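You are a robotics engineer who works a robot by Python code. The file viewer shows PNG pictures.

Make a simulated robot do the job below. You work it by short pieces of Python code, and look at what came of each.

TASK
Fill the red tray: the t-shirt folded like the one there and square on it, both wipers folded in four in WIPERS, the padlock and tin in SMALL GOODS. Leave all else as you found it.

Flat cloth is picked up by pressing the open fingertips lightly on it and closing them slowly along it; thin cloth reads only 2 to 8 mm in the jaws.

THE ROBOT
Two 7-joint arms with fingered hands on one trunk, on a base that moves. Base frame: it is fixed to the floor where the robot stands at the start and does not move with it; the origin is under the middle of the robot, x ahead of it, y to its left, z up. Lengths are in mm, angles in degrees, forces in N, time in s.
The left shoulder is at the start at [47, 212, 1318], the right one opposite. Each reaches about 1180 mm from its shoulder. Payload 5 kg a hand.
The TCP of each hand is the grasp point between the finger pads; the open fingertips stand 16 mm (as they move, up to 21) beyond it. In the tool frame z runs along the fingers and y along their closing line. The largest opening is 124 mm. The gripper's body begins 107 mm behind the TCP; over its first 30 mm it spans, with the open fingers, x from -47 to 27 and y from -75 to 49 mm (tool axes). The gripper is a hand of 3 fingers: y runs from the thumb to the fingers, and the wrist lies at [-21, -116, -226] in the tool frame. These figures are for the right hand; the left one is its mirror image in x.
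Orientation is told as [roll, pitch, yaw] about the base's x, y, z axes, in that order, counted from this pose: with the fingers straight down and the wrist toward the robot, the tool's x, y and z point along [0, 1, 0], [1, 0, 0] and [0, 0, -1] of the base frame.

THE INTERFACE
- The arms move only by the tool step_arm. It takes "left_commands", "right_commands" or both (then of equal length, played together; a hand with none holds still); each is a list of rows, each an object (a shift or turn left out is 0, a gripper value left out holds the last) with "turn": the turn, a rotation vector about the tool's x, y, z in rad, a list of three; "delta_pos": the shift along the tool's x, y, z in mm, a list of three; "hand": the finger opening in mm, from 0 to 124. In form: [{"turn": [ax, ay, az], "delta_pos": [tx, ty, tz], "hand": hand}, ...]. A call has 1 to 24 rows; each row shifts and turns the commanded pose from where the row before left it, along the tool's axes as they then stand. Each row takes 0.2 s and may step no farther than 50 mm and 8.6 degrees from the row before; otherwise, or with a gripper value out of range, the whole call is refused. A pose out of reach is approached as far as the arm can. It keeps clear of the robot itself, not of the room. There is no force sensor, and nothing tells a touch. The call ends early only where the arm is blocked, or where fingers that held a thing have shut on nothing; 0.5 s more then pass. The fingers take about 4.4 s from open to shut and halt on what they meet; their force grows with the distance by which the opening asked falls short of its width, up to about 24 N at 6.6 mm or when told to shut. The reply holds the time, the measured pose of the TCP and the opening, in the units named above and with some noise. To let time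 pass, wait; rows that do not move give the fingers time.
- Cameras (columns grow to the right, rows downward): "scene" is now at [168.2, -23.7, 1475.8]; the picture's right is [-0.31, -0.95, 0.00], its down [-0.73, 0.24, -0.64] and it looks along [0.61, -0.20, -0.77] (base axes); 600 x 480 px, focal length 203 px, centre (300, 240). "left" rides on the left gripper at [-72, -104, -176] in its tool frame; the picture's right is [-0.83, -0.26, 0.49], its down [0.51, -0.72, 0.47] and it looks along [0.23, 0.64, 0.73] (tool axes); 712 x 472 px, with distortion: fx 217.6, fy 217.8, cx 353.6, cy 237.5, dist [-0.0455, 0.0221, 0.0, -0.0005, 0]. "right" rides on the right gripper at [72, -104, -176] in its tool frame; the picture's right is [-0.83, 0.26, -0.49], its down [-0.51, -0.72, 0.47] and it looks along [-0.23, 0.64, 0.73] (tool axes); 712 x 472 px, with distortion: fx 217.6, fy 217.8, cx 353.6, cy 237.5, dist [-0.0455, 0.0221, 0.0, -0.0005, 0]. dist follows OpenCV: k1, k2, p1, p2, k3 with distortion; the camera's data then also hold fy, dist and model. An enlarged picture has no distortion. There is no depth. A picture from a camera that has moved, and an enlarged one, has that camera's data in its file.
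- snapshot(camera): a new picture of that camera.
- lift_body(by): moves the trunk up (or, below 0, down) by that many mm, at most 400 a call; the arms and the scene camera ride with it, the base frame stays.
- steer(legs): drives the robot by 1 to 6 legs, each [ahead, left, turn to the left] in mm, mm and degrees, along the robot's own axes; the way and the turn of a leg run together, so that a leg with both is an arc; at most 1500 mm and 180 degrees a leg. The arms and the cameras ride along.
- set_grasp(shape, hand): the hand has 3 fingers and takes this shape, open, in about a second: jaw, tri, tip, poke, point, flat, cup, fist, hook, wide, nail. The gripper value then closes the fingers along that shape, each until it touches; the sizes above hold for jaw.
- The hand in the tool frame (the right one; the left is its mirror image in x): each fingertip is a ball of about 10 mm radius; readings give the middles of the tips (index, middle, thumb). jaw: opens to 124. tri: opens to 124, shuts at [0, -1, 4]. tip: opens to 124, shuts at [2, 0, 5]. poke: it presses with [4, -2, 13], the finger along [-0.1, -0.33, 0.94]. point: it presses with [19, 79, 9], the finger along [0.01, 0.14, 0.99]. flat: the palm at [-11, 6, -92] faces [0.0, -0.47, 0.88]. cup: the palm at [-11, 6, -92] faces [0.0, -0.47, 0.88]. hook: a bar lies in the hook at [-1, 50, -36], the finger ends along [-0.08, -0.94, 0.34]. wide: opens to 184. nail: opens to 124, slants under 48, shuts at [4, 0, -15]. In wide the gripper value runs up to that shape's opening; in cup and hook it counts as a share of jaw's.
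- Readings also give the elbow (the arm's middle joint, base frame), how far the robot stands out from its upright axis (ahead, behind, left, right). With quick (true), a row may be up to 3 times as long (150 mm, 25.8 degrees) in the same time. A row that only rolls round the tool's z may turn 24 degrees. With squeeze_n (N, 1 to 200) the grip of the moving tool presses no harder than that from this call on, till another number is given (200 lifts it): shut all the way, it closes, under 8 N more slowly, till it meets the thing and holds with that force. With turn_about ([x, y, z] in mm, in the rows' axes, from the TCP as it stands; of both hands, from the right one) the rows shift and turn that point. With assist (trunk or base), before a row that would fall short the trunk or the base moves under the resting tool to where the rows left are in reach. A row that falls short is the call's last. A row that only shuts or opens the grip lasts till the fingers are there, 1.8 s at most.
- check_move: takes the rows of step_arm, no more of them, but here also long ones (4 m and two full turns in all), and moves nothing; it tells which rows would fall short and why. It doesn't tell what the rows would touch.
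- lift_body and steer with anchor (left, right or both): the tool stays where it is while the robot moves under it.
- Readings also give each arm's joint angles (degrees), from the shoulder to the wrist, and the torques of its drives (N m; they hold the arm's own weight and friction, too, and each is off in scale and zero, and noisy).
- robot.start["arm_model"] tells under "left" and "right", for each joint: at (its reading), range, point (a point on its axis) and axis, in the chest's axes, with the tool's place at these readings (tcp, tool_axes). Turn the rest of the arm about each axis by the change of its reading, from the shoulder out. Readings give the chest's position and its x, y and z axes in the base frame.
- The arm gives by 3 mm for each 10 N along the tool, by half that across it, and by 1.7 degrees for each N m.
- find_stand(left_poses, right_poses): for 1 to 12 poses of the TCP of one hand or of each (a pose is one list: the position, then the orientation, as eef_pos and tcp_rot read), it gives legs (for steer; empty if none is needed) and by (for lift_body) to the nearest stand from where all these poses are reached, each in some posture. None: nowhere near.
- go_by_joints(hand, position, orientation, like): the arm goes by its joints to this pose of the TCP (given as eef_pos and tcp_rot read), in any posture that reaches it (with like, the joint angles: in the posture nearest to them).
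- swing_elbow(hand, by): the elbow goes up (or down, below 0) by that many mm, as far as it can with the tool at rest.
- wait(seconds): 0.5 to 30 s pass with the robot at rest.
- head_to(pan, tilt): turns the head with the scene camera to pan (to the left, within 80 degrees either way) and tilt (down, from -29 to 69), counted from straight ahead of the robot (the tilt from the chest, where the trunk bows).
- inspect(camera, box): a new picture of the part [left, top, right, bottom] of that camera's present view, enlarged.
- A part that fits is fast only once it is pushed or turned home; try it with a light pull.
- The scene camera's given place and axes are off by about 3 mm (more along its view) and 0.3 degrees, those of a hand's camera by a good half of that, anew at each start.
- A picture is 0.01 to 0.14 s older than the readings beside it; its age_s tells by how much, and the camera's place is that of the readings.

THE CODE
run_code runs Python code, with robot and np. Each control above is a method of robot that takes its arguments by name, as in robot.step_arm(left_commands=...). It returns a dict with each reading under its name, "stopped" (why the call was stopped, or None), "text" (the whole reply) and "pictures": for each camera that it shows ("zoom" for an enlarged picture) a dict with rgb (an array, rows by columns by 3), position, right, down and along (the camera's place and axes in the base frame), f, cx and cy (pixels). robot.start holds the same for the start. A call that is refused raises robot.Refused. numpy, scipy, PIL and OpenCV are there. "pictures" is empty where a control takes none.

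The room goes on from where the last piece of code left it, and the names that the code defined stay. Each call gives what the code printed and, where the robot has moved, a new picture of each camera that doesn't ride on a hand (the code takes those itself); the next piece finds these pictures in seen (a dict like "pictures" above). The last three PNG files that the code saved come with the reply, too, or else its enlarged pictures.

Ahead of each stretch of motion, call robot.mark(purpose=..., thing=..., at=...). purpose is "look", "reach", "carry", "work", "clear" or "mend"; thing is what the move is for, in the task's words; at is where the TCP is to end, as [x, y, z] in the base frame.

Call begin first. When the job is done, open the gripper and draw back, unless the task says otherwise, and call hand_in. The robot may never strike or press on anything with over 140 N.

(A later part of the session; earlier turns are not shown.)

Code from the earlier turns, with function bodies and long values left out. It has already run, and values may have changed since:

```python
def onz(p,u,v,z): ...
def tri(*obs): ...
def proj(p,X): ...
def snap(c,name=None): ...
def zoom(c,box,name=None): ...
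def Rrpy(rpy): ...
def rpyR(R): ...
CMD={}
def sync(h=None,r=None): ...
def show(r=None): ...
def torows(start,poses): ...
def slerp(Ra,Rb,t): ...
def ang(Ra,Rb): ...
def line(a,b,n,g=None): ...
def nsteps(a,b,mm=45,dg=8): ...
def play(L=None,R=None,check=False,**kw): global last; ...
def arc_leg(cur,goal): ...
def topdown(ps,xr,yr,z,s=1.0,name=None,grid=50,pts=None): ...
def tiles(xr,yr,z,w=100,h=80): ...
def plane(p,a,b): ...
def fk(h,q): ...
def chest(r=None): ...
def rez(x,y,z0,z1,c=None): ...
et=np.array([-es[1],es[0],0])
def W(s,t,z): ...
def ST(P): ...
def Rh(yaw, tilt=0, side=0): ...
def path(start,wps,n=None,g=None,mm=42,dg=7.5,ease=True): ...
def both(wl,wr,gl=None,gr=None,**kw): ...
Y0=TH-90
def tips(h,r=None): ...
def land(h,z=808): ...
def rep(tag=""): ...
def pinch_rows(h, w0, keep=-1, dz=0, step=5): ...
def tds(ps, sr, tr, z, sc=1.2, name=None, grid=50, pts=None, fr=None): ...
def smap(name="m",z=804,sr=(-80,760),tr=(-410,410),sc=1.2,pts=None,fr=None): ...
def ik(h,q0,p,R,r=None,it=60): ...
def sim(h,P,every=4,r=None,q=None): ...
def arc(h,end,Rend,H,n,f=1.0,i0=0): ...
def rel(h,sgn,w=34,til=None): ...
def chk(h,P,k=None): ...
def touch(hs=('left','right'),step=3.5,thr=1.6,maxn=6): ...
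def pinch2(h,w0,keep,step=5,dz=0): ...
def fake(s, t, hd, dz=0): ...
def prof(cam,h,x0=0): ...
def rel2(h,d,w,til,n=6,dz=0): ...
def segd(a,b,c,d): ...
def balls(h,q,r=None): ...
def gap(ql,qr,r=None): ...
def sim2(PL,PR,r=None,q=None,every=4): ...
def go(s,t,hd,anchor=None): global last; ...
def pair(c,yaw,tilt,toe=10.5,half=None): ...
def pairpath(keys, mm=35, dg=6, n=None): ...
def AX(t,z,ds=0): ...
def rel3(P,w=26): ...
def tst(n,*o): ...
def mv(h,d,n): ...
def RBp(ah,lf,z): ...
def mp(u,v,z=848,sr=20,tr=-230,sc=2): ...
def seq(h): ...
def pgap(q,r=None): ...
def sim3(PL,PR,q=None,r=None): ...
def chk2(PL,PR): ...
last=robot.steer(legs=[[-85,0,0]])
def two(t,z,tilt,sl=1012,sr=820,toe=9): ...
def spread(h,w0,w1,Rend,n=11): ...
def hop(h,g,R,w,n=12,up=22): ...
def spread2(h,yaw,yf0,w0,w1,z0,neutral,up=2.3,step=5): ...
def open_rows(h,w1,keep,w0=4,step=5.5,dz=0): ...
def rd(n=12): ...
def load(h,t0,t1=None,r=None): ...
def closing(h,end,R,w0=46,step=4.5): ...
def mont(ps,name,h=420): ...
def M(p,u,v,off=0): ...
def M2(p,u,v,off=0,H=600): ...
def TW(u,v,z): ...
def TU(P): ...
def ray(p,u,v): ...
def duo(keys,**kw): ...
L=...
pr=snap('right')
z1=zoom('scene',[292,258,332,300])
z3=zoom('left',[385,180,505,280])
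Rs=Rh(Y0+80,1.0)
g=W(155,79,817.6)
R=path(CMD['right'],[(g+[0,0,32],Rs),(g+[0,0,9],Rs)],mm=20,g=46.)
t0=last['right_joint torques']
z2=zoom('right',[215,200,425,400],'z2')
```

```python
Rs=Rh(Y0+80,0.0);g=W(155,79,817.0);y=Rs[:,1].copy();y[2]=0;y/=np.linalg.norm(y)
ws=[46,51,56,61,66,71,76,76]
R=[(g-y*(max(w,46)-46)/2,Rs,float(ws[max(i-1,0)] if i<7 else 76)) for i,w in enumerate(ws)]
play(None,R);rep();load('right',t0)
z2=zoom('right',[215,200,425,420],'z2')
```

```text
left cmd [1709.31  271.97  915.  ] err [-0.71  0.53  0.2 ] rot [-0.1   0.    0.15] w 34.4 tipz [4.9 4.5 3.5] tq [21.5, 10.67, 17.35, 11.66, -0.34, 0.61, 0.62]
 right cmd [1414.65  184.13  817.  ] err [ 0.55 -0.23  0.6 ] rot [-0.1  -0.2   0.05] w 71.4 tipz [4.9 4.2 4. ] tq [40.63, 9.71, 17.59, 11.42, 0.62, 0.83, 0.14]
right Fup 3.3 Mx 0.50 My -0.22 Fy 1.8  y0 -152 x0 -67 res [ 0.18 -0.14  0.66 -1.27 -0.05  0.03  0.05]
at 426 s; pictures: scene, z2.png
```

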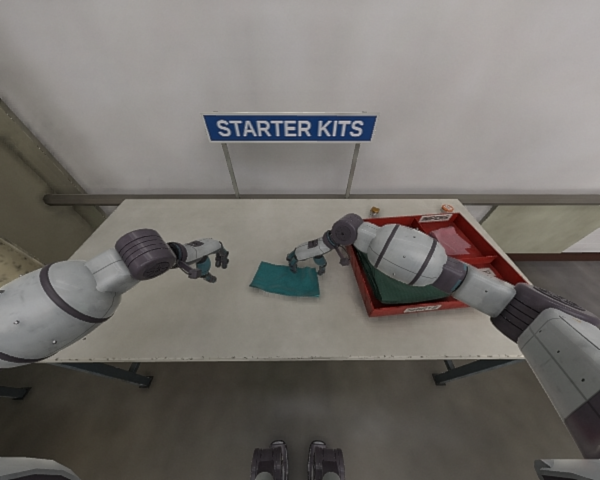

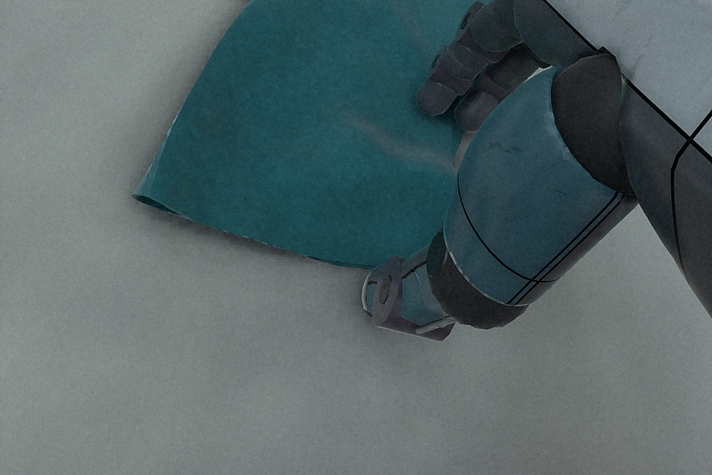

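```python
Rs=Rh(Y0+80,0.3);p=CMD['right'][0]
robot.mark(purpose="reach",thing="blue wiper",at=list(W(222,128,816)))
R=path(CMD['right'],[(p+[0,0,18],Rs),(W(175,100,856),Rs),(W(220,127,846),Rs)],n=9,mm=20,g=46.)
R[0]=R[0][:2]+(None,);R[1]=R[1][:2]+(None,)
play(None,R);rep();t0=last['right_joint torques']
pr=snap('right');pl=snap('left');zb=zoom('scene',[235,235,345,313],'zb')
tds([pr],(50,400),(10,240),804,2.4,"m2",pts=land('right',804))
tds([zb],(50,400),(10,240),804,2.4,"m3")
```

```text
left cmd [1709.31  271.97  915.  ] err [-0.81  0.33  0.2 ] rot [-0.1   0.    0.15] w 34.4 tipz [4.9 4.5 3.5] tq [20.71, 12.02, 16.76, 11.47, -0.36, 0.63, 0.55]
 right cmd [1491.29  234.64  846.  ] err [0.61 0.36 0.  ] rot [ 0.1  -0.1   0.05] w 46.2 tipz [4.7 5.  3.4] tq [41.98, 5.54, 18.18, 13.38, 0.55, 1.5, 0.05]
at 428 s; pictures: scene, zb.png, m2.png, m3.png
```

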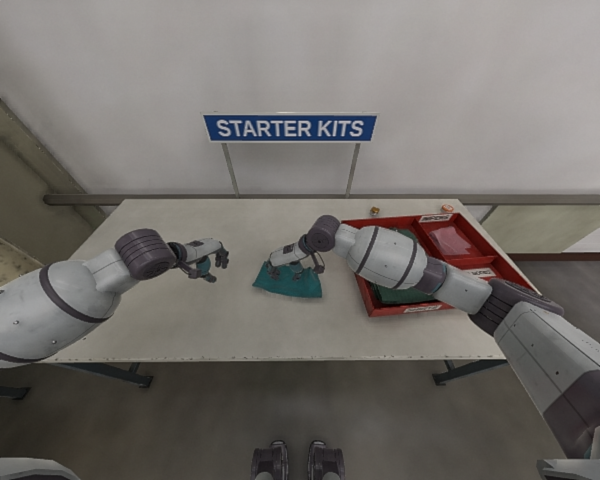

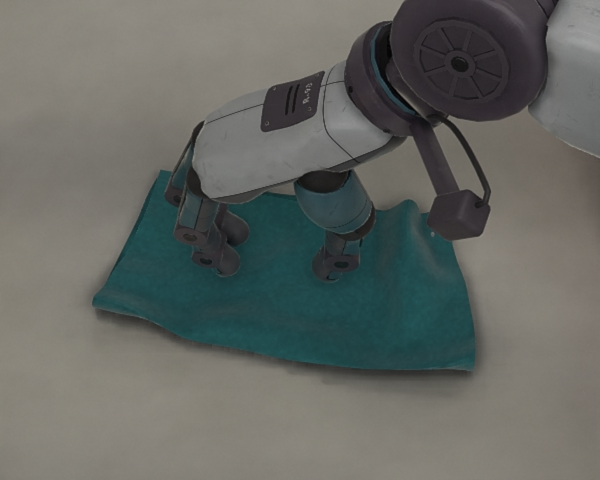

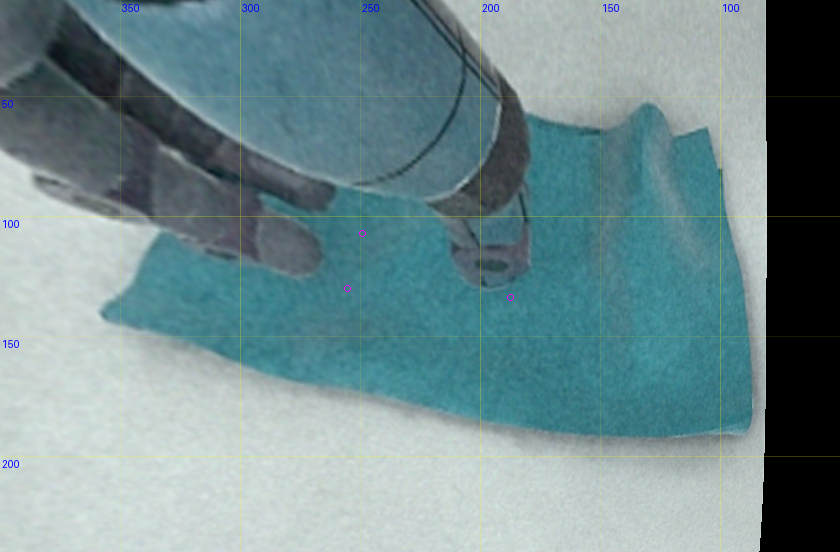

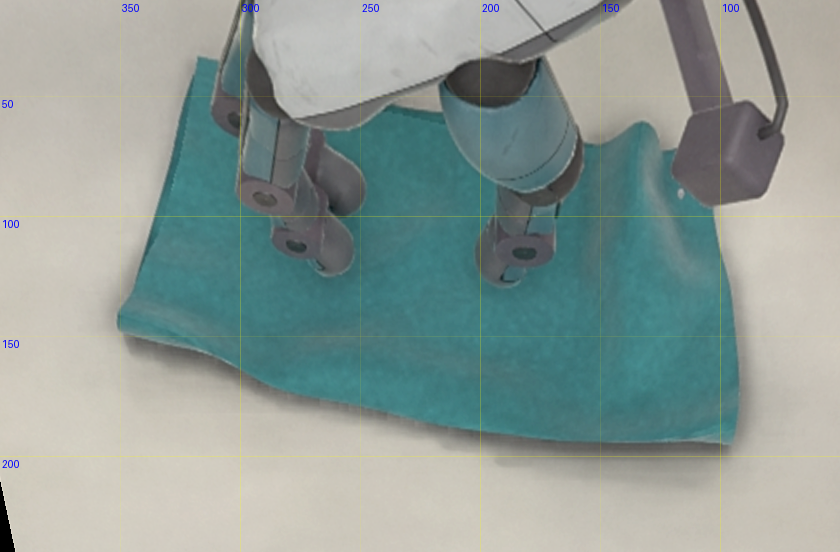

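```python
Rs=Rh(Y0+78,0.2);g=W(213,130,815.6)
R=line(CMD['right'],(g+[0,0,9],Rs),2);play(None,R);t0=last['right_joint torques']
play(None,line(CMD['right'],(g,Rs),2));rep();load('right',t0)
print(last['right_fingertips'])
```

```text
left cmd [1709.31  271.97  915.  ] err [-0.61  0.83  0.2 ] rot [-0.1   0.    0.15] w 34.4 tipz [4.9 4.5 3.5] tq [20.57, 11.36, 16.66, 11.34, -0.34, 0.66, 0.53]
 right cmd [1484.11  237.18  815.6 ] err [0.79 0.22 2.2 ] rot [ 0.1  -0.4  -0.05] w 46.2 tipz [5.1 5.  3.4] tq [38.06, 5.51, 15.79, 12.67, 0.33, 1.06, 0.0]
right Fup 4.2 Mx 0.02 My -0.04 Fy 0.2  y0 -5 x0 -9 res [ 0.06 -0.73  0.04 -0.2   0.08 -0.02 -0.07]
[[8.3, 31.6, 5.1], [-15.0, 31.5, 5.0], [0.7, -33.9, 3.4]]
at 429 s; pictures: scene
```

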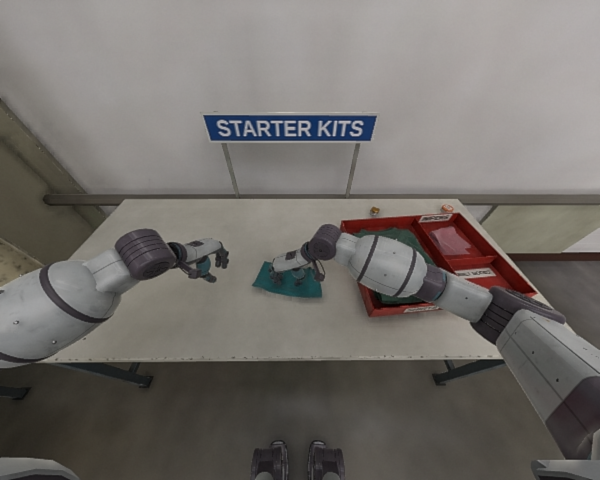

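```python
robot.mark(purpose="work",thing="blue wiper",at=list(W(190,135,815)))
g=W(213,130,814.8);y=Rs[:,1].copy();y[2]=0;y/=np.linalg.norm(y)
def stage(ws,w_prev,keep=-1,k=1.0):
    out=[]
    for w in ws:
        out.append((g+y*keep*k*(46-w)/2,Rs,float(w_prev) if w_prev>=12 else 0.));w_prev=w
    out.append((out[-1][0],Rs,float(w_prev) if w_prev>=12 else 0.));return out
play(None,stage([46,41,36,31,26],46));rep();load('right',t0)
print(last['right_fingertips'])
zb=zoom('scene',[235,235,345,313],'zb');zl=zoom('left',[385,100,655,290],'zl');zr=zoom('right',[200,180,440,460],'zr')
```

```text
left cmd [1709.31  271.97  915.  ] err [-0.51  0.93  0.  ] rot [-0.1   0.    0.15] w 34.4 tipz [4.9 4.5 3.5] tq [20.74, 11.42, 17.38, 11.8, -0.27, 0.62, 0.57]
 right cmd [1474.21  238.61  814.8 ] err [ 0.79 -0.31  1.9 ] rot [ 0.1  -0.3  -0.05] w 20.7 tipz [3.4 4.7 2.5] tq [37.58, 7.68, 15.34, 12.18, 0.26, 0.6, 0.04]
right Fup 4.7 Mx -0.03 My -0.12 Fy 1.8  y0 6 x0 -26 res [ 0.14  0.3   0.04 -0.12  0.06 -0.01 -0.05]
[[8.2, 15.2, 3.4], [-14.4, 18.6, 4.7], [-0.6, -15.1, 2.5]]
at 432 s; pictures: scene, zb.png, zl.png, zr.png
```

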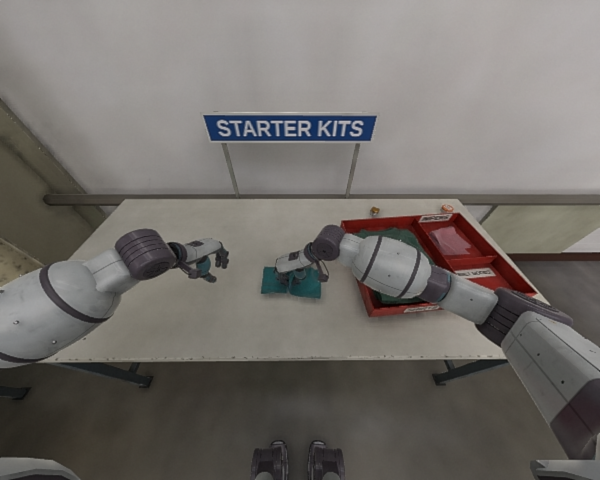

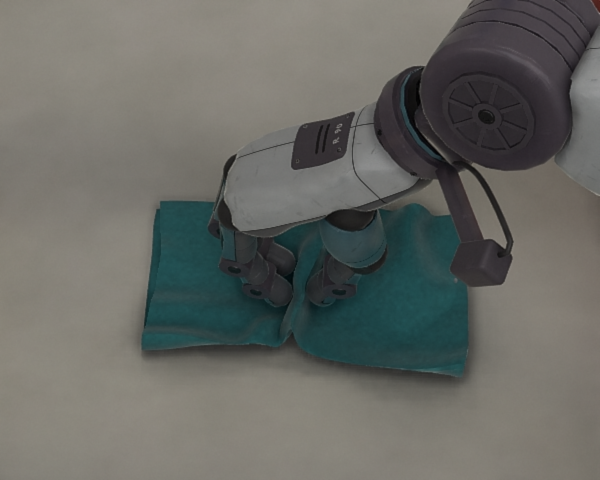

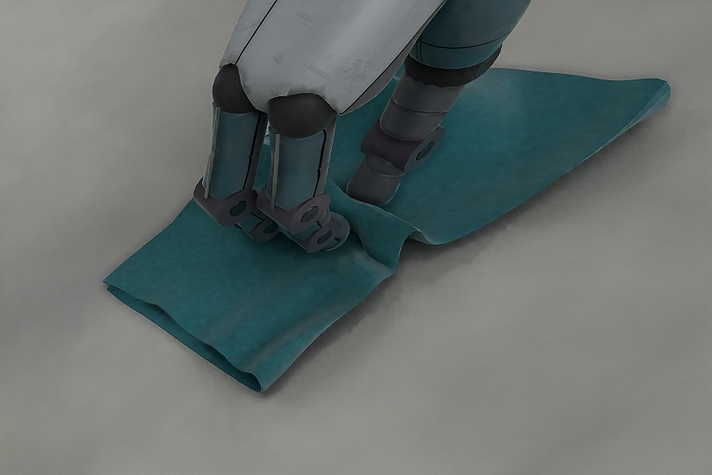

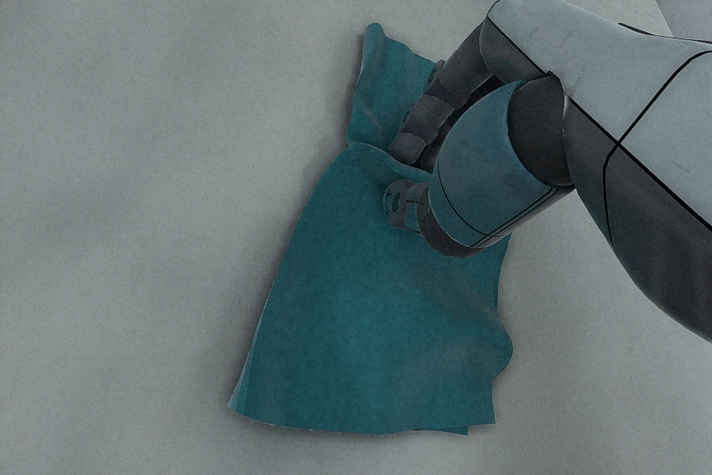

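```python
p=CMD['right'][0]
R=[(p-y*2,Rs,0.),(p-y*4+[0,0,0.3],Rs,0.),(p-y*5+[0,0,0.6],Rs,0.),(p-y*5+[0,0,0.6],Rs,0.)]
play(None,R);print(last['right_grip_width'],last['right_fingertips'])
if last['right_grip_width']>3:
    p=CMD['right'][0]
    play(None,path(CMD['right'],[(p+[0,0,25],Rs),(p+[0,0,85],Rs)],mm=15));rep();print(last['right_fingertips'])
zb=zoom('scene',[245,235,345,315],'zb');zl=zoom('left',[385,30,712,260],'zl');zr=zoom('right',[200,180,440,420],'zr')
```

```text
8.9 [[8.5, 11.1, 4.3], [-15.0, 11.7, 2.8], [1.8, -8.1, 1.1]]
 left cmd [1709.31  271.97  915.  ] err [-0.51  0.53 -0.1 ] rot [-0.1   0.    0.15] w 34.4 tipz [4.9 4.5 3.5] tq [21.0, 11.26, 17.15, 11.91, -0.28, 0.63, 0.57]
 right cmd [1469.26  239.33  900.4 ] err [-0.06 -0.33  0.4 ] rot [ 0.   -0.2  -0.05] w 1.9 tipz [4.9 3.5 2.6] tq [41.1, 6.88, 18.46, 12.55, 0.5, 1.34, 0.11]
[[7.7, 11.5, 4.9], [-16.3, 9.2, 3.5], [1.8, -7.6, 2.6]]
at 435 s; pictures: scene, zb.png, zl.png, zr.png
```

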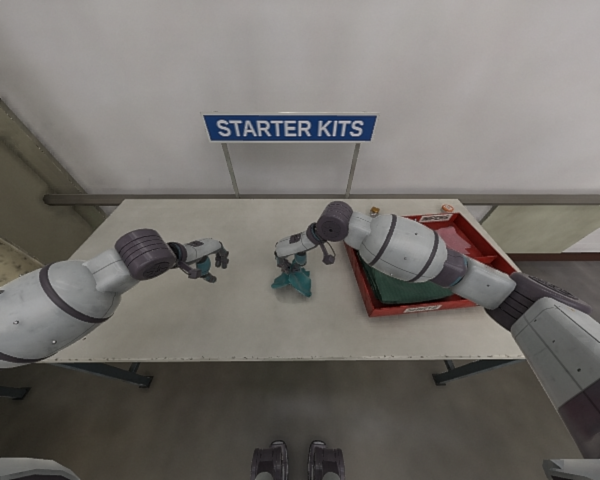

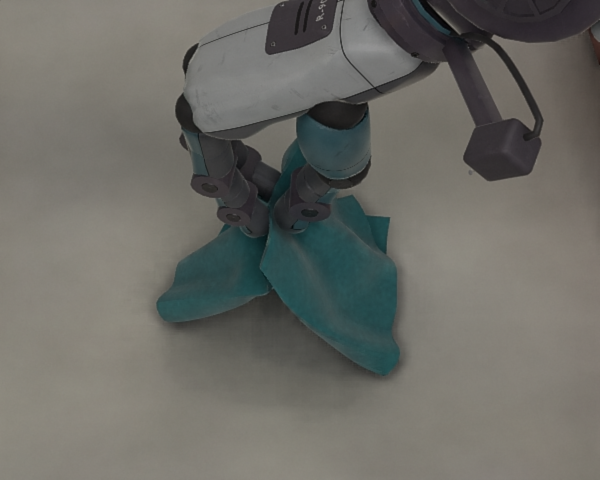

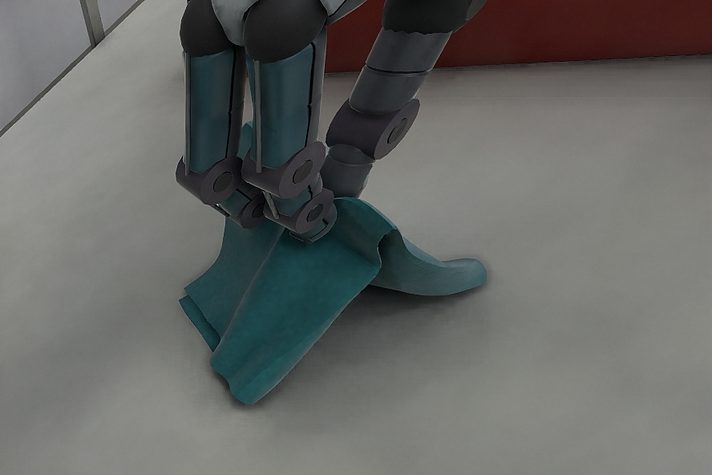

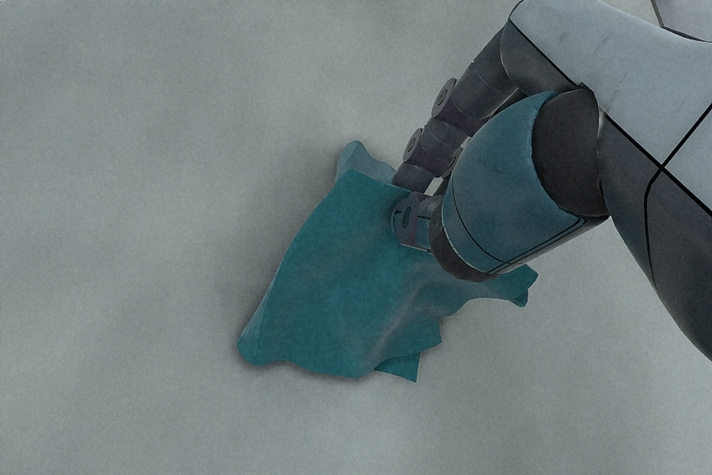

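```python
hd=last['robot x, y, heading'][2]
eR=RBp(590,-160,1040);eL=RBp(640,250,975)
robot.mark(purpose="carry",thing="blue wiper",at=list(eR))
R=path(CMD['right'],[(W(195,130,965),Rh(Y0+72,0.5)),(W(130,118,1020),Rh(Y0+42,2)),(eR,Rh(hd+10,3))],n=16,mm=25,dg=5.5)
L=path(CMD['left'],[(eL,Rh(hd-10,0))],n=16,g=60.)
sim3(L,R)
if chk2(L,R): play(L,R);rep()
print(last['right_fingertips'])
zb=zoom('scene',[300,200,390,290]);zr=zoom('right',[230,220,430,420]);mont([zb,zr],'m1',600);pl=snap('left','l')
```

```text
rows 16 arm gap (151, 8, 8) pillar 637 ik err 0 end q [ 48.  52. -31. 123.  42. -80.  36.] [ 67.  55. -51. 134.  42. -84.  55.]
 left cmd [1694.88  173.77  975.  ] err [-0.08  1.03 -0.1 ] rot [-0.3  0.   0.2] w 57.7 tipz [5.1 4.6 2.8] tq [29.96, 7.38, 16.94, 12.0, -0.4, 0.64, 0.59]
 right cmd [1282.51  197.2  1040.  ] err [-0.71  0.3  -0.2 ] rot [-0.1  0.2  0.2] w 1.9 tipz [5.  3.5 2.6] tq [33.93, 16.17, 18.5, 7.66, -0.94, 1.15, 0.08]
[[7.7, 10.1, 5.0], [-16.3, 9.2, 3.5], [1.8, -7.6, 2.6]]
at 439 s; pictures: scene, m1.png, l.png
```

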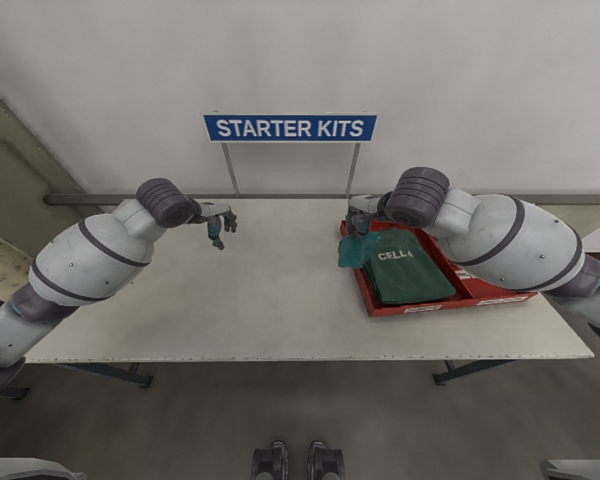

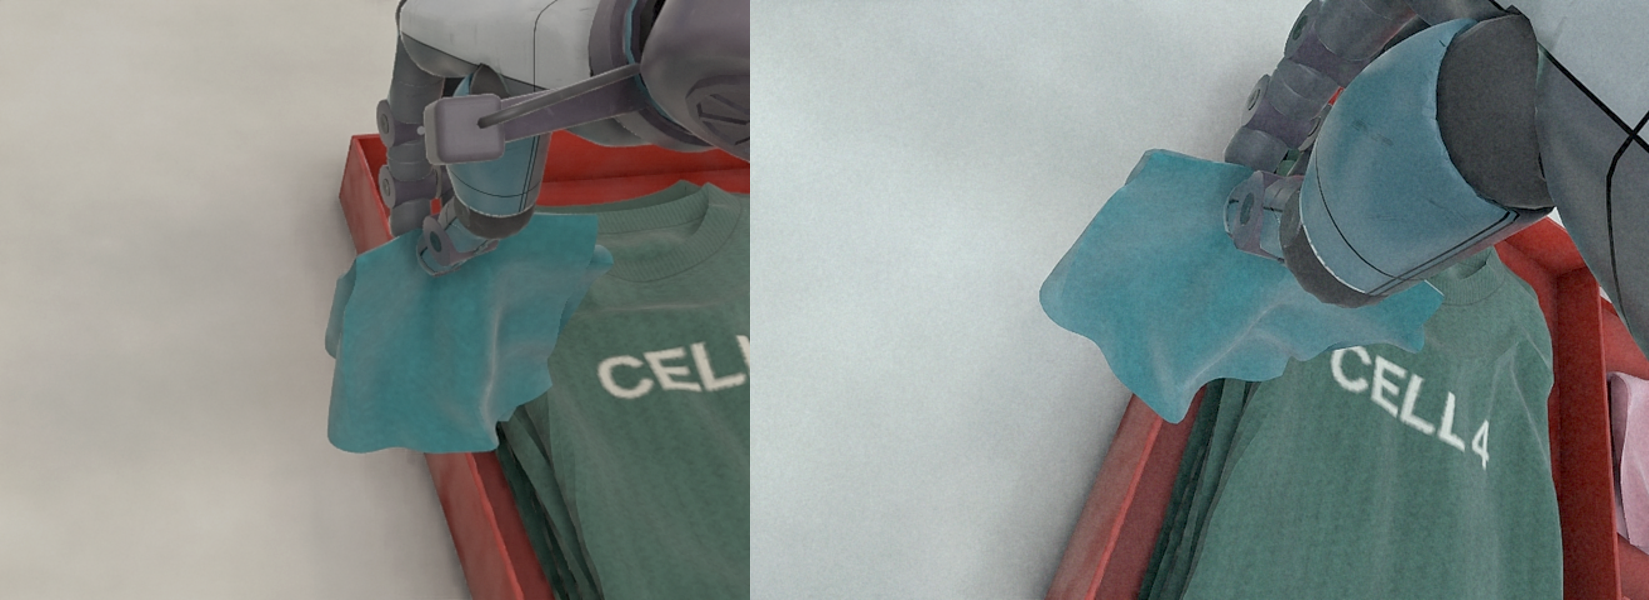

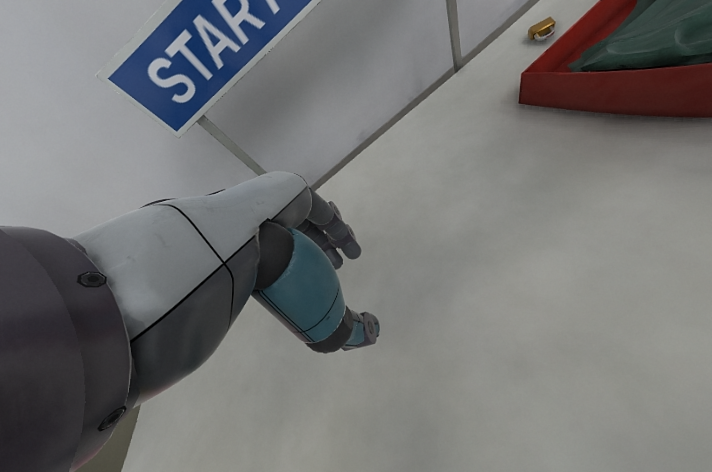

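```python
robot.mark(purpose="carry",thing="blue wiper",at=list(TW(-45,25,1040)))
go(-400,700,5)
print(TU(CMD['right'][0]))
zb=zoom('scene',[300,200,390,290]);zr=zoom('right',[230,220,430,420]);mont([zb,zr],'m1',600);pl=snap('left','l');pr=snap('right','r')
```

```text
leg [ -32. -569.    5.]
t 444.6 stopped: None base [839.3, 772.7, -81.6] chest [843.6, 746.9, 1323.8]
  left [1177.6, 174.4, 975.2] [-0.1, 0.0, -91.4] w 57.7 elb [1444.0, 634.9, 1061.9] q [48.1, 51.9, -30.8, 122.7, 41.7, -80.3, 35.8]
  right [764.6, 163.6, 1039.8] [0.1, -2.9, -71.4] w 1.9 elb [300.0, 409.0, 1138.1] q [67.5, 55.1, -51.2, 133.6, 42.2, -84.3, 54.6]
stand [-395.43  706.51]
[-59.87   0.49]
at 446 s; pictures: scene, m1.png, l.png, r.png
```

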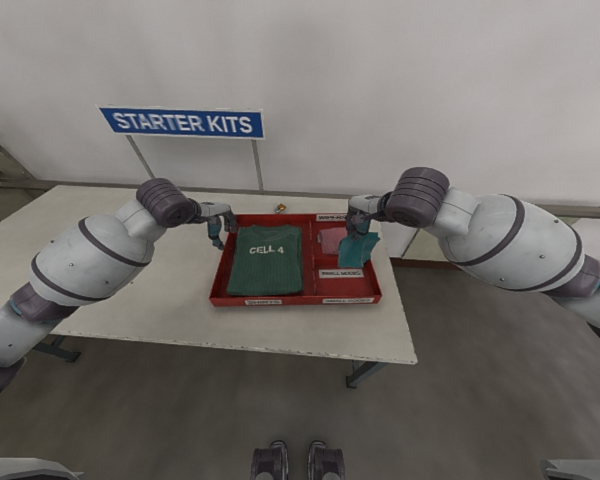

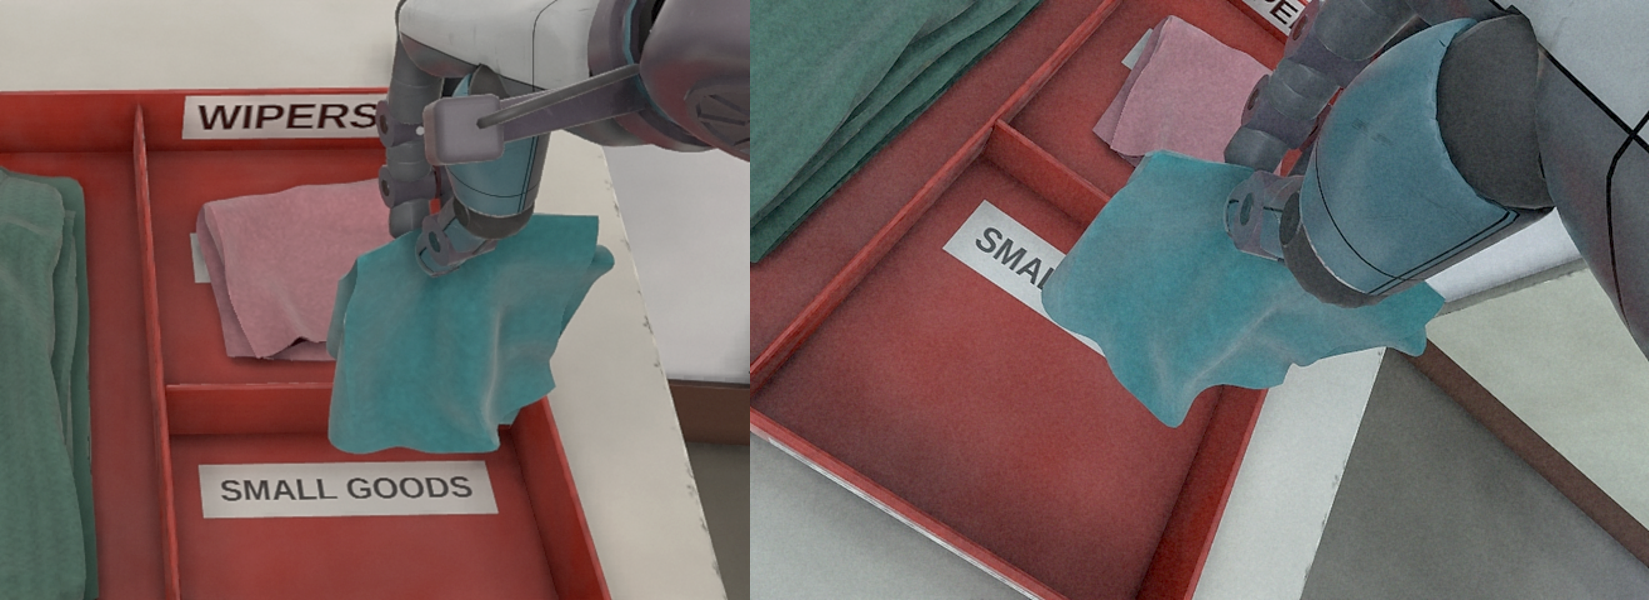

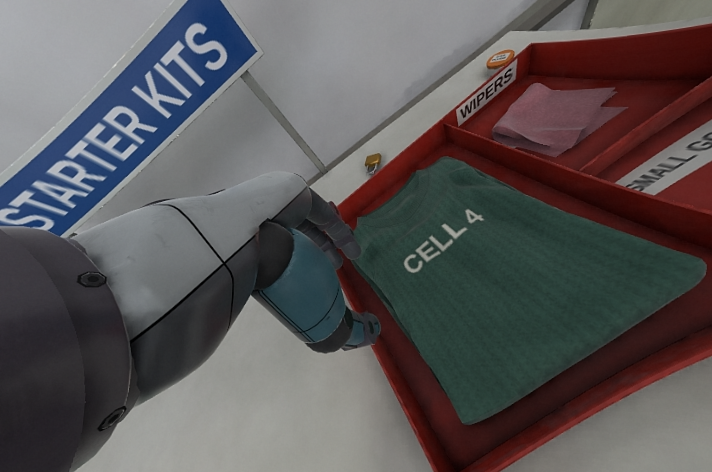

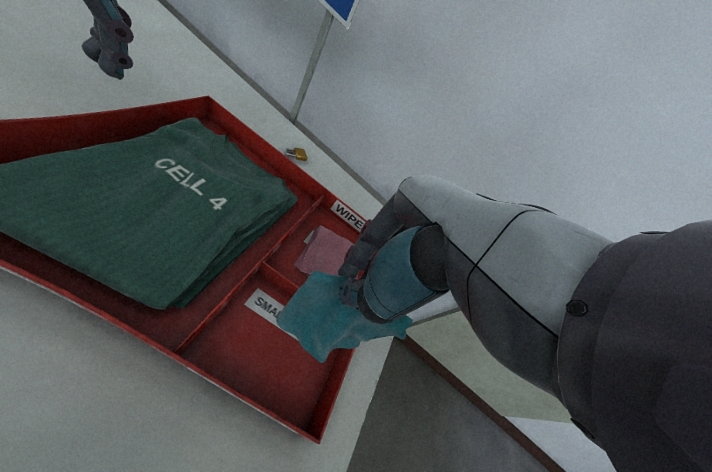

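```python
Rq=lambda sd:Rh(Y0+12,0.5,sd)
wr=[(TW(-55,2,1005),Rq(5)),(TW(-42,2,965),Rq(8)),(TW(5,2,938),Rq(8)),(TW(55,4,914),Rq(6)),(TW(105,10,888),Rq(4)),(TW(138,17,868),Rq(2)),(TW(162,23,850),Rq(0))]
R=path(CMD['right'],wr,mm=21);print(len(R));chk('right',R)
robot.mark(purpose="carry",thing="blue wiper",at=list(TW(168,23,840)))
play(None,R);rep()
zb=zoom('scene',[300,195,390,285]);zr=zoom('right',[200,220,440,470]);mont([zb,zr],'m1',600);zl=zoom('left',[450,20,650,180],'zl')
```

```text
16
every row is in reach
 left cmd [1177.6  174.4  975.2] err [ 1.8  0.1 -0.3] rot [-0.1  0.   0. ] w 57.7 tipz [5.1 4.6 2.8] tq [28.53, 8.06, 18.13, 10.45, -0.25, 0.7, 0.61]
 right cmd [824.35 -51.26 850.  ] err [ 1.75 -0.14  0.1 ] rot [-0.1   0.   -0.25] w 1.9 tipz [5.  4.1 2.6] tq [48.48, 10.39, 18.15, 14.29, -0.58, 1.37, 0.07]
at 450 s; pictures: scene, m1.png, zl.png
```

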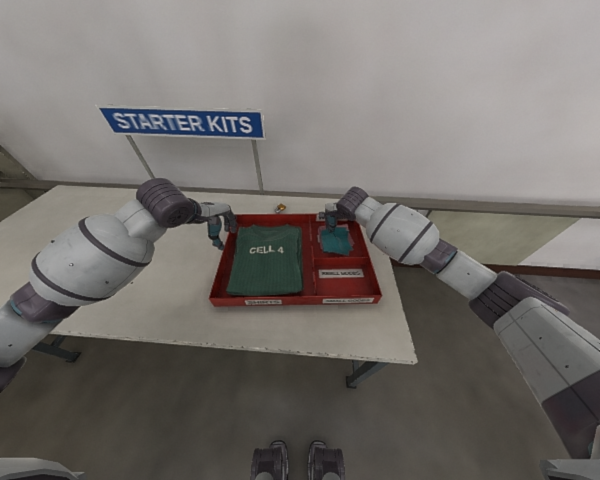

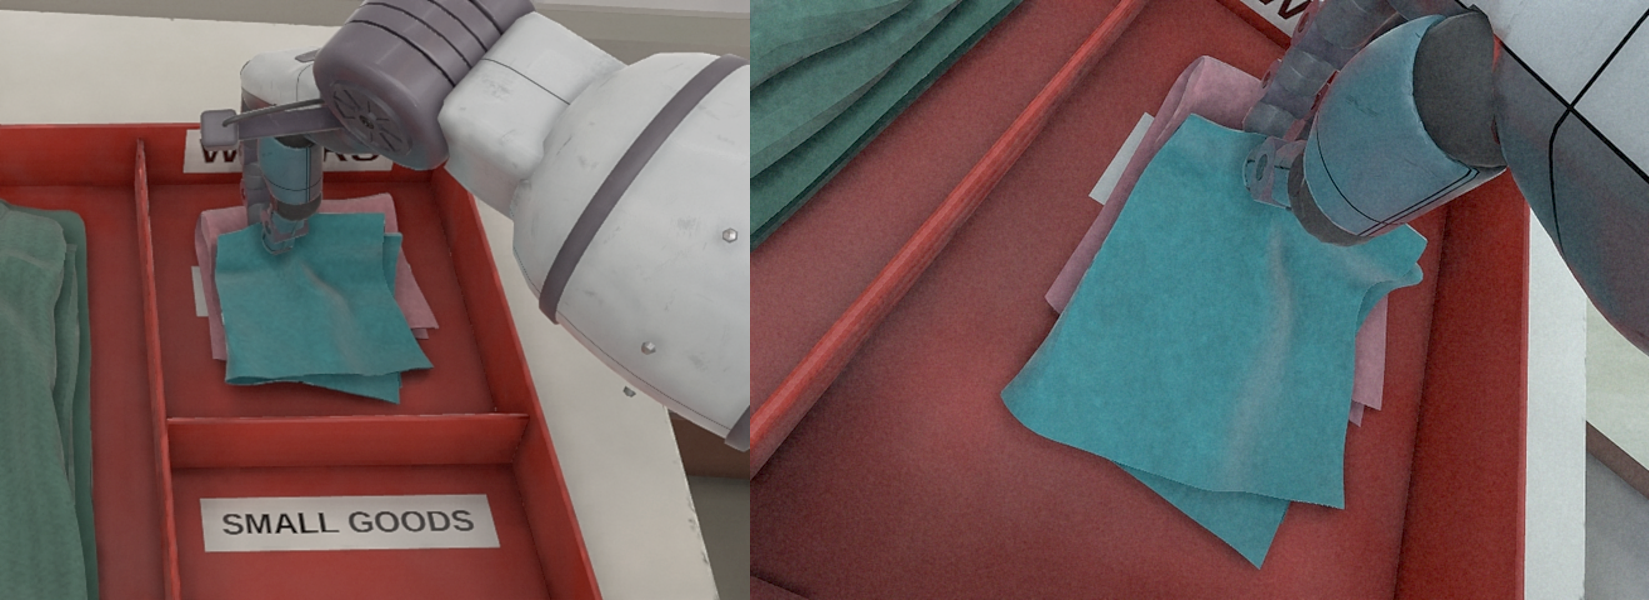

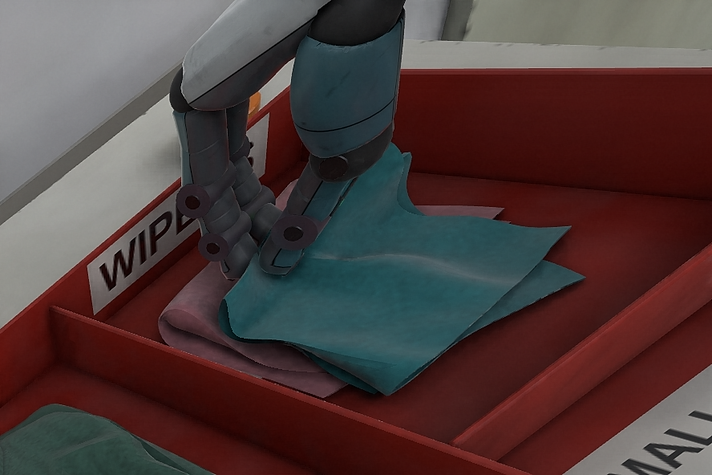

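```python
z1=zoom('scene',[268,197,294,219]);z2=zoom('left',[352,142,396,186]);pr=snap('right','r')
mont([z1,z2],'m1',640)
tds([z1],(-260,-160),(-320,-210),812,6,"m2",grid=10)
```

```text
at 450 s; pictures: r.png, m1.png, m2.png
```

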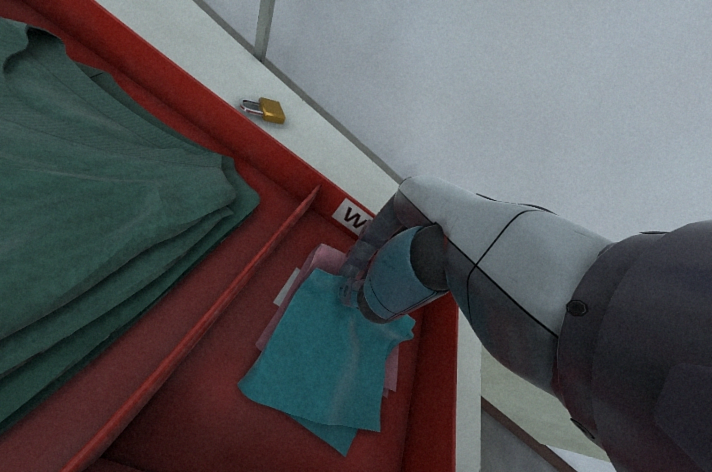

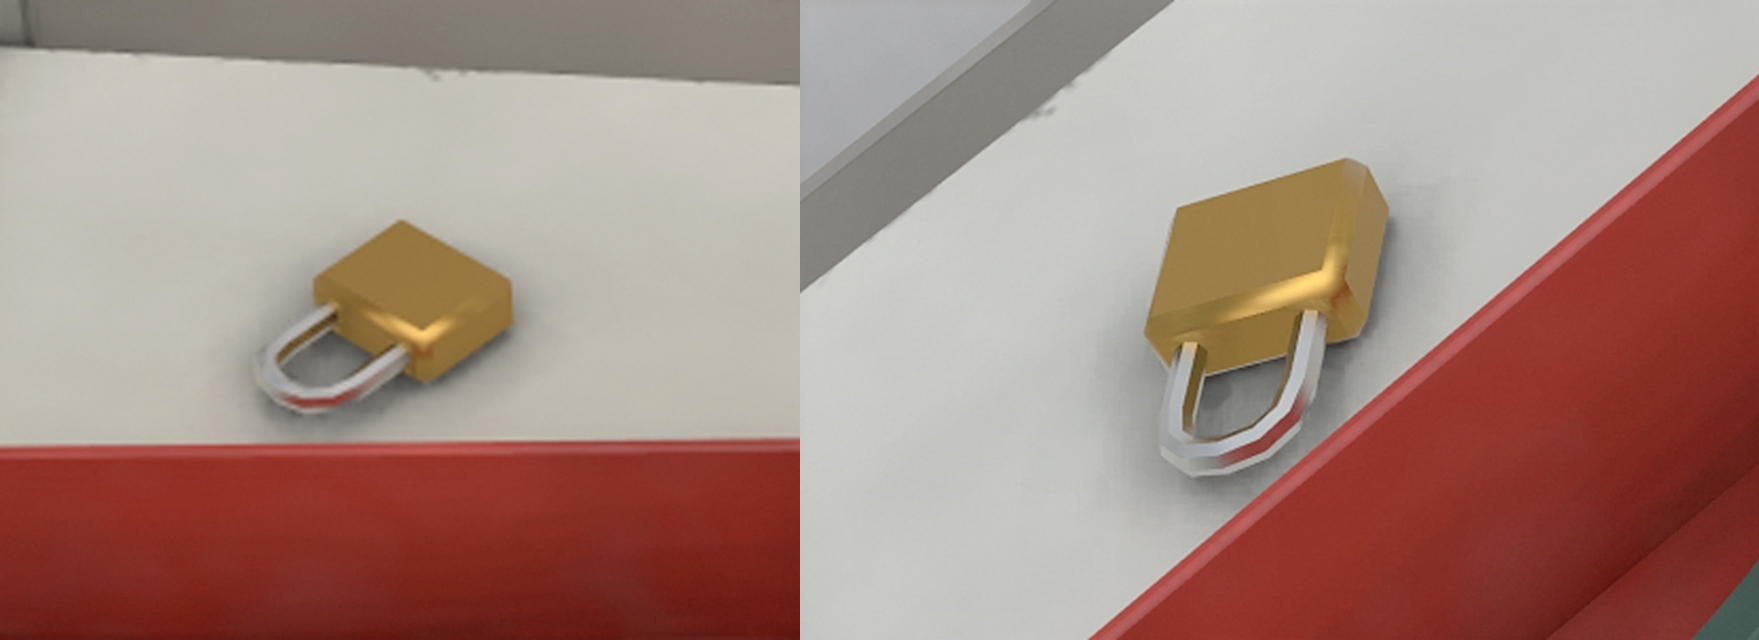

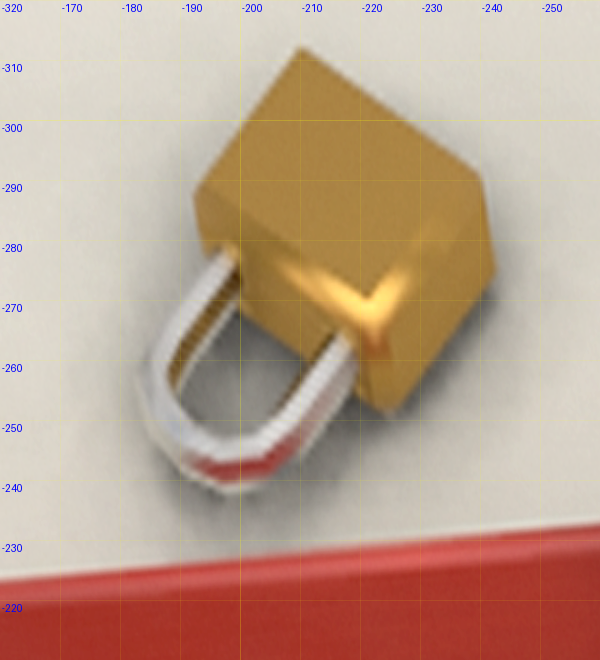

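```python
for nm,a_,b_ in [("far",(402,221),(1178,208)),("right",(505,277),(1347,160)),("near",(421,328),(1325,268)),("left",(318,275),(1152,318))]:
    tst(nm,M2(z1,*a_,0,640),M2(z2,*b_,800,640))
    print("   left cam at z816",ST(onz(*M2(z2,*b_,800,640),816)))
zt=zoom('left',[478,40,522,84],'zt');zr=zoom('right',[235,85,295,135],'zr')
```

```text
far [-211.06 -306.91] z 817.7 [1.7, 1.7]
   left cam at z816 [-210.99 -312.49]
right [-238.7  -289.87] z 815.6 [1.6, 1.6]
   left cam at z816 [-238.45 -291.92]
near [-222.33 -263.29] z 819.7 [1.1, 1.1]
   left cam at z816 [-222.94 -270.17]
left [-194.67 -280.94] z 820.4 [1.5, 1.5]
   left cam at z816 [-194.81 -289.86]
at 450 s; pictures: zt.png, zr.png
```

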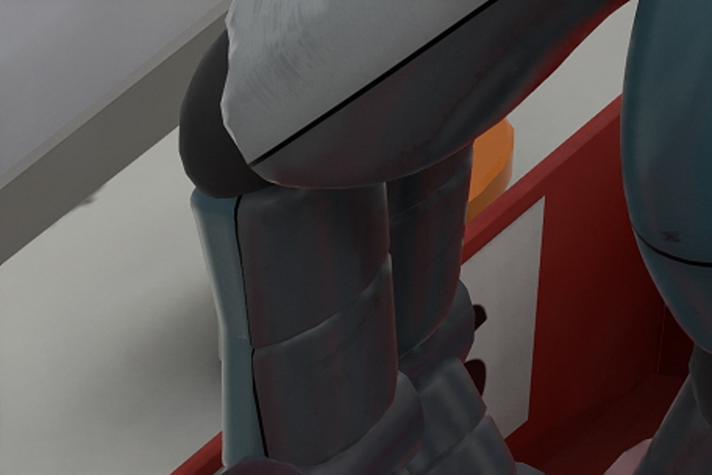

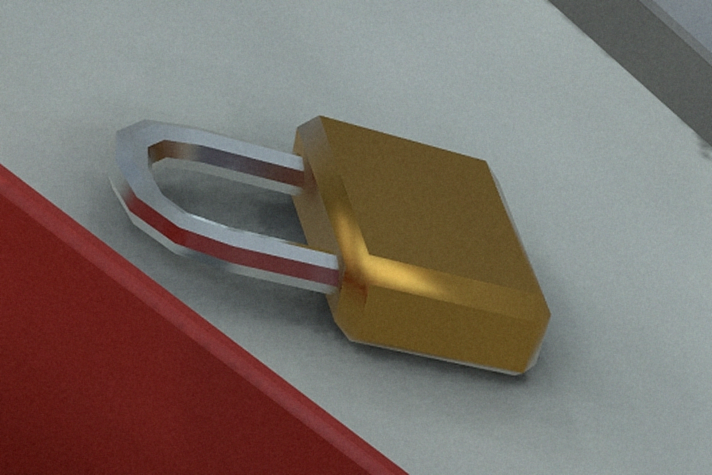

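```python
sv=dict(CMD)
R=line(CMD['right'],(TW(176,24,842),Rq(0)),2);CMD['right']=R[-1][:2]
R+=open_rows('right',34,-1,3,dz=0);CMD.update(sv)
n0=len(R)
RT=Rh(Y0+62,0.5);gT=W(-569,-285,875)
R2=path(R[-1][:2],[(R[-1][0]+[0,0,32],R[-1][1]),(W(-490,-190,915),Rh(Y0+28,0.5)),(gT+[0,0,25],Rh(Y0+56,0.5)),(gT,RT)],n=13,mm=26,g=76.)
R2[0]=R2[0][:2]+(34.,);R2[1]=R2[1][:2]+(38.,)
R+=R2
RK=Rh(Y0+56,0);gK=W(-217,-289,870)
L=path(CMD['left'],[(W(-170,-160,955),Rh(Y0+28,0)),(gK+[0,0,25],Rh(Y0+52,0)),(gK,RK)],n=len(R),mm=30,g=62.)
sim2(L,R,every=4);sim3(L,R);print(chk2(L,R))
L3=L+line(L[-1][:2],(W(-217,-289,815),RK),3);R3=R+line(R[-1][:2],(W(-569,-285,821),RT),3);print(len(L3),chk2(L3,R3));sim3(L3,R3)
```

```text
0 e 0 0 [ 49.  50. -32. 122.  40. -82.  37.] [ 68.  34. -58.  89.  33. -64.  41.] elb z 1056.0 1060.0 gap (266, 8, 6)
4 e 0 0 [ 57.  39. -36. 110.  31. -87.  43.] [ 68.  33. -59.  86.  34. -63.  40.] elb z 1036.0 1061.0 gap (220, 6, 6)
8 e 0 0 [ 64.  29. -40.  97.  22. -90.  49.] [ 70.  33. -58.  85.  34. -64.  39.] elb z 1036.0 1066.0 gap (152, 6, 6)
12 e 0 0 [ 71.  19. -42.  79.  14. -90.  57.] [ 76.  34. -58.  79.  52. -59.  15.] elb z 1056.0 1111.0 gap (150, 6, 6)
16 e 0 0 [ 79.   7. -44.  54.   7. -85.  65.] [ 82.  30. -55.  55.  74. -57. -25.] elb z 1102.0 1138.0 gap (173, 6, 8)
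20 e 0 0 [ 88.  -6. -44.  18.   2. -72.  78.] [ 92.  13. -50.   9.  89. -65. -75.] elb z 1176.0 1204.0 gap (169, 6, 8)
rows 21 arm gap (131, 6, 6) pillar 1155 ik err 0 end q [ 88.  -6. -44.  18.   2. -72.  78.] [ 92.  13. -50.   9.  89. -65. -75.]
True
left hand would fall short: row 23, 24 (row 23: the arm is stretched; short by 19.0 mm and 0.0 degrees; the last pose is in reach with the trunk moved by -50.0 mm; with assist the robot looks for a place from which the rows are in reach)
right hand would fall short: row 22, 23, 24 (row 22: the arm is stretched; short by 16.0 mm and 0.0 degrees; the last pose is in reach with the trunk moved by -50.0 mm; with assist the robot looks for a place from which the rows are in reach)
left fingertips at the last pose, as now bent (base frame): [[1113.0, -236.0, 810.0], [1126.0, -215.0, 810.0], [1049.0, -189.0, 813.0]]
right fingertips at the last pose, as now bent (base frame): [[745.0, -225.0, 816.0], [733.0, -246.0, 817.0], [725.0, -224.0, 819.0]]
24 False
rows 24 arm gap (131, 6, 6) pillar 1155 ik err 17 end q [ 90. -11. -45.   4.   2. -62.  80.] [ 90.  11. -51.   4.  92. -62. -80.]
at 450 s; pictures: scene
```

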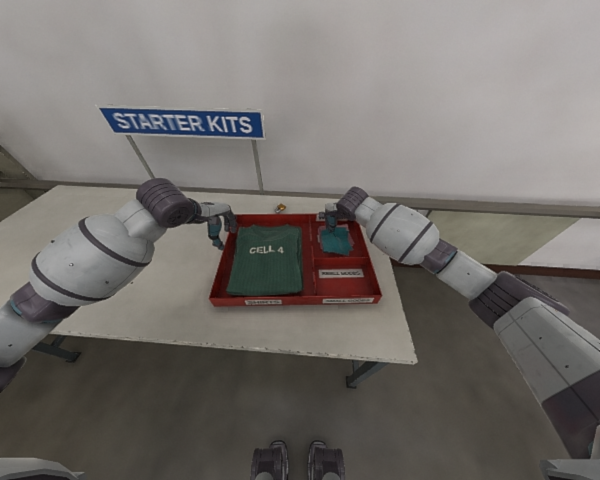

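```python
b=last['robot x, y, heading'];hd=b[2];fw=np.array([np.cos(np.radians(hd)),np.sin(np.radians(hd)),0])*75
stn=ST(np.r_[b[:2],0]+fw);rf=fake(stn[0],stn[1],hd);print(stn)
R=R[:n0]
R2=path(R[-1][:2],[(R[-1][0]+[0,0,34],R[-1][1]),(W(-505,-172,918),Rh(Y0+32,0.5)),(gT-fw+[0,0,37],RT)],n=11,mm=26,g=76.)
R2[0]=R2[0][:2]+(34.,);R2[1]=R2[1][:2]+(38.,)
R=R+R2
L=path(CMD['left'],[(W(-165,-100,955),Rh(Y0+28,0)),(gK-fw+[0,0,40],RK)],n=len(R),mm=30,g=62.)
q=sim3(L,R);print(chk2(L,R))
La=line((gK+[0,0,40],RK),(W(-217,-289,815),RK),5);Ra=line((gT+[0,0,37],RT),(W(-569,-285,821),RT),5)
q=sim3(La,Ra,q,rf)
Lb=path(La[-1][:2],[(W(-217,-289,900),RK),(W(-250,-100,930),Rh(Y0+20,0)),(W(-270,90,930),Rh(Y0-10,0))],n=20)
Rb_=path(Ra[-1][:2],[(W(-569,-285,900),RT),(TW(40,-32,925),Rh(Y0+54,0)),(TW(-80,-32,890),Rh(Y0+50,0)),(TW(-80,-32,825),Rh(Y0+50,0))],n=20)
q=sim3(Lb,Rb_,q,rf)
Lc=path(Lb[-1][:2],[(TW(-80,42,910),Rh(Y0-10,0)),(TW(-80,42,819),Rh(Y0-10,0))],n=14)
Rc=path(Rb_[-1][:2],[(TW(-80,-32,910),Rh(Y0+50,0)),(W(-740,130,990),Rh(Y0+25,0))],n=10)
q=sim3([Lb[-1]]*3+Lc,Rc,q,rf)
```

```text
[-389.05  631.74]
rows 19 arm gap (122, 6, 6) pillar 1155 ik err 0 end q [ 76.   6. -43.  58.   2. -95.  78.] [ 81.  34. -54.  57.  87. -65. -48.]
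True
rows 5 arm gap (168, 6, 8) pillar 1378 ik err 0 end q [ 73.   4. -45.  50.   0. -86.  82.] [ 77.  30. -54.  49.  88. -60. -55.]
rows 20 arm gap (131, 6, 8) pillar 1184 ik err 0 end q [ 48.  39. -46. 132.  25. -90.  46.] [ 48.  67. -60. 127.  47. -45.  15.]
rows 17 arm gap (172, 6, 6) pillar 1184 ik err 0 end q [ 47.  19. -66. 120.   3. -92.  56.] [ 51. 100. -53. 135.  61. -35.  32.]
at 450 s; pictures: scene
```

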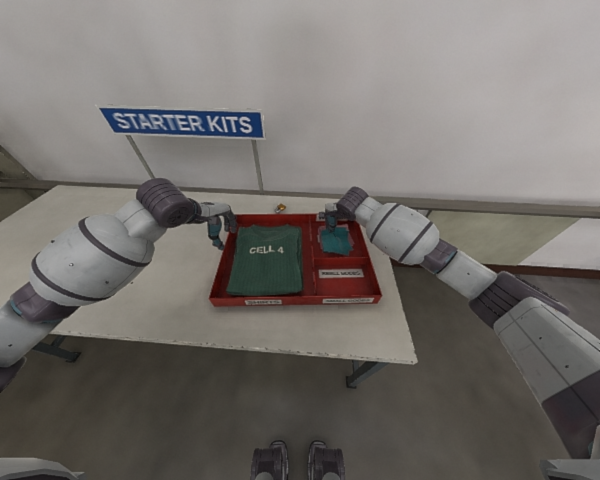

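```python
robot.mark(purpose="clear",thing="blue wiper",at=list(R[-1][0]))
play(L,R);rep()
zb=zoom('scene',[300,195,390,285],'zb');pl=snap('left','l');pr=snap('right','r')
```

```text
left cmd [1071.45 -134.83  910.  ] err [ 1.45  0.23 -0.1 ] rot [ 0.    0.1  -0.05] w 61.0 tipz [5.4 4.9 3.2] tq [53.44, -4.78, 10.62, 17.37, -0.95, -0.07, 0.62]
 right cmd [ 719.94 -153.84  912.  ] err [ 1.66 -0.26  0.  ] rot [ 0.1   0.1  -0.05] w 74.7 tipz [4.9 5.1 4. ] tq [58.4, 10.62, 15.44, 13.19, 0.89, 1.0, 0.04]
at 454 s; pictures: scene, zb.png, l.png, r.png
```

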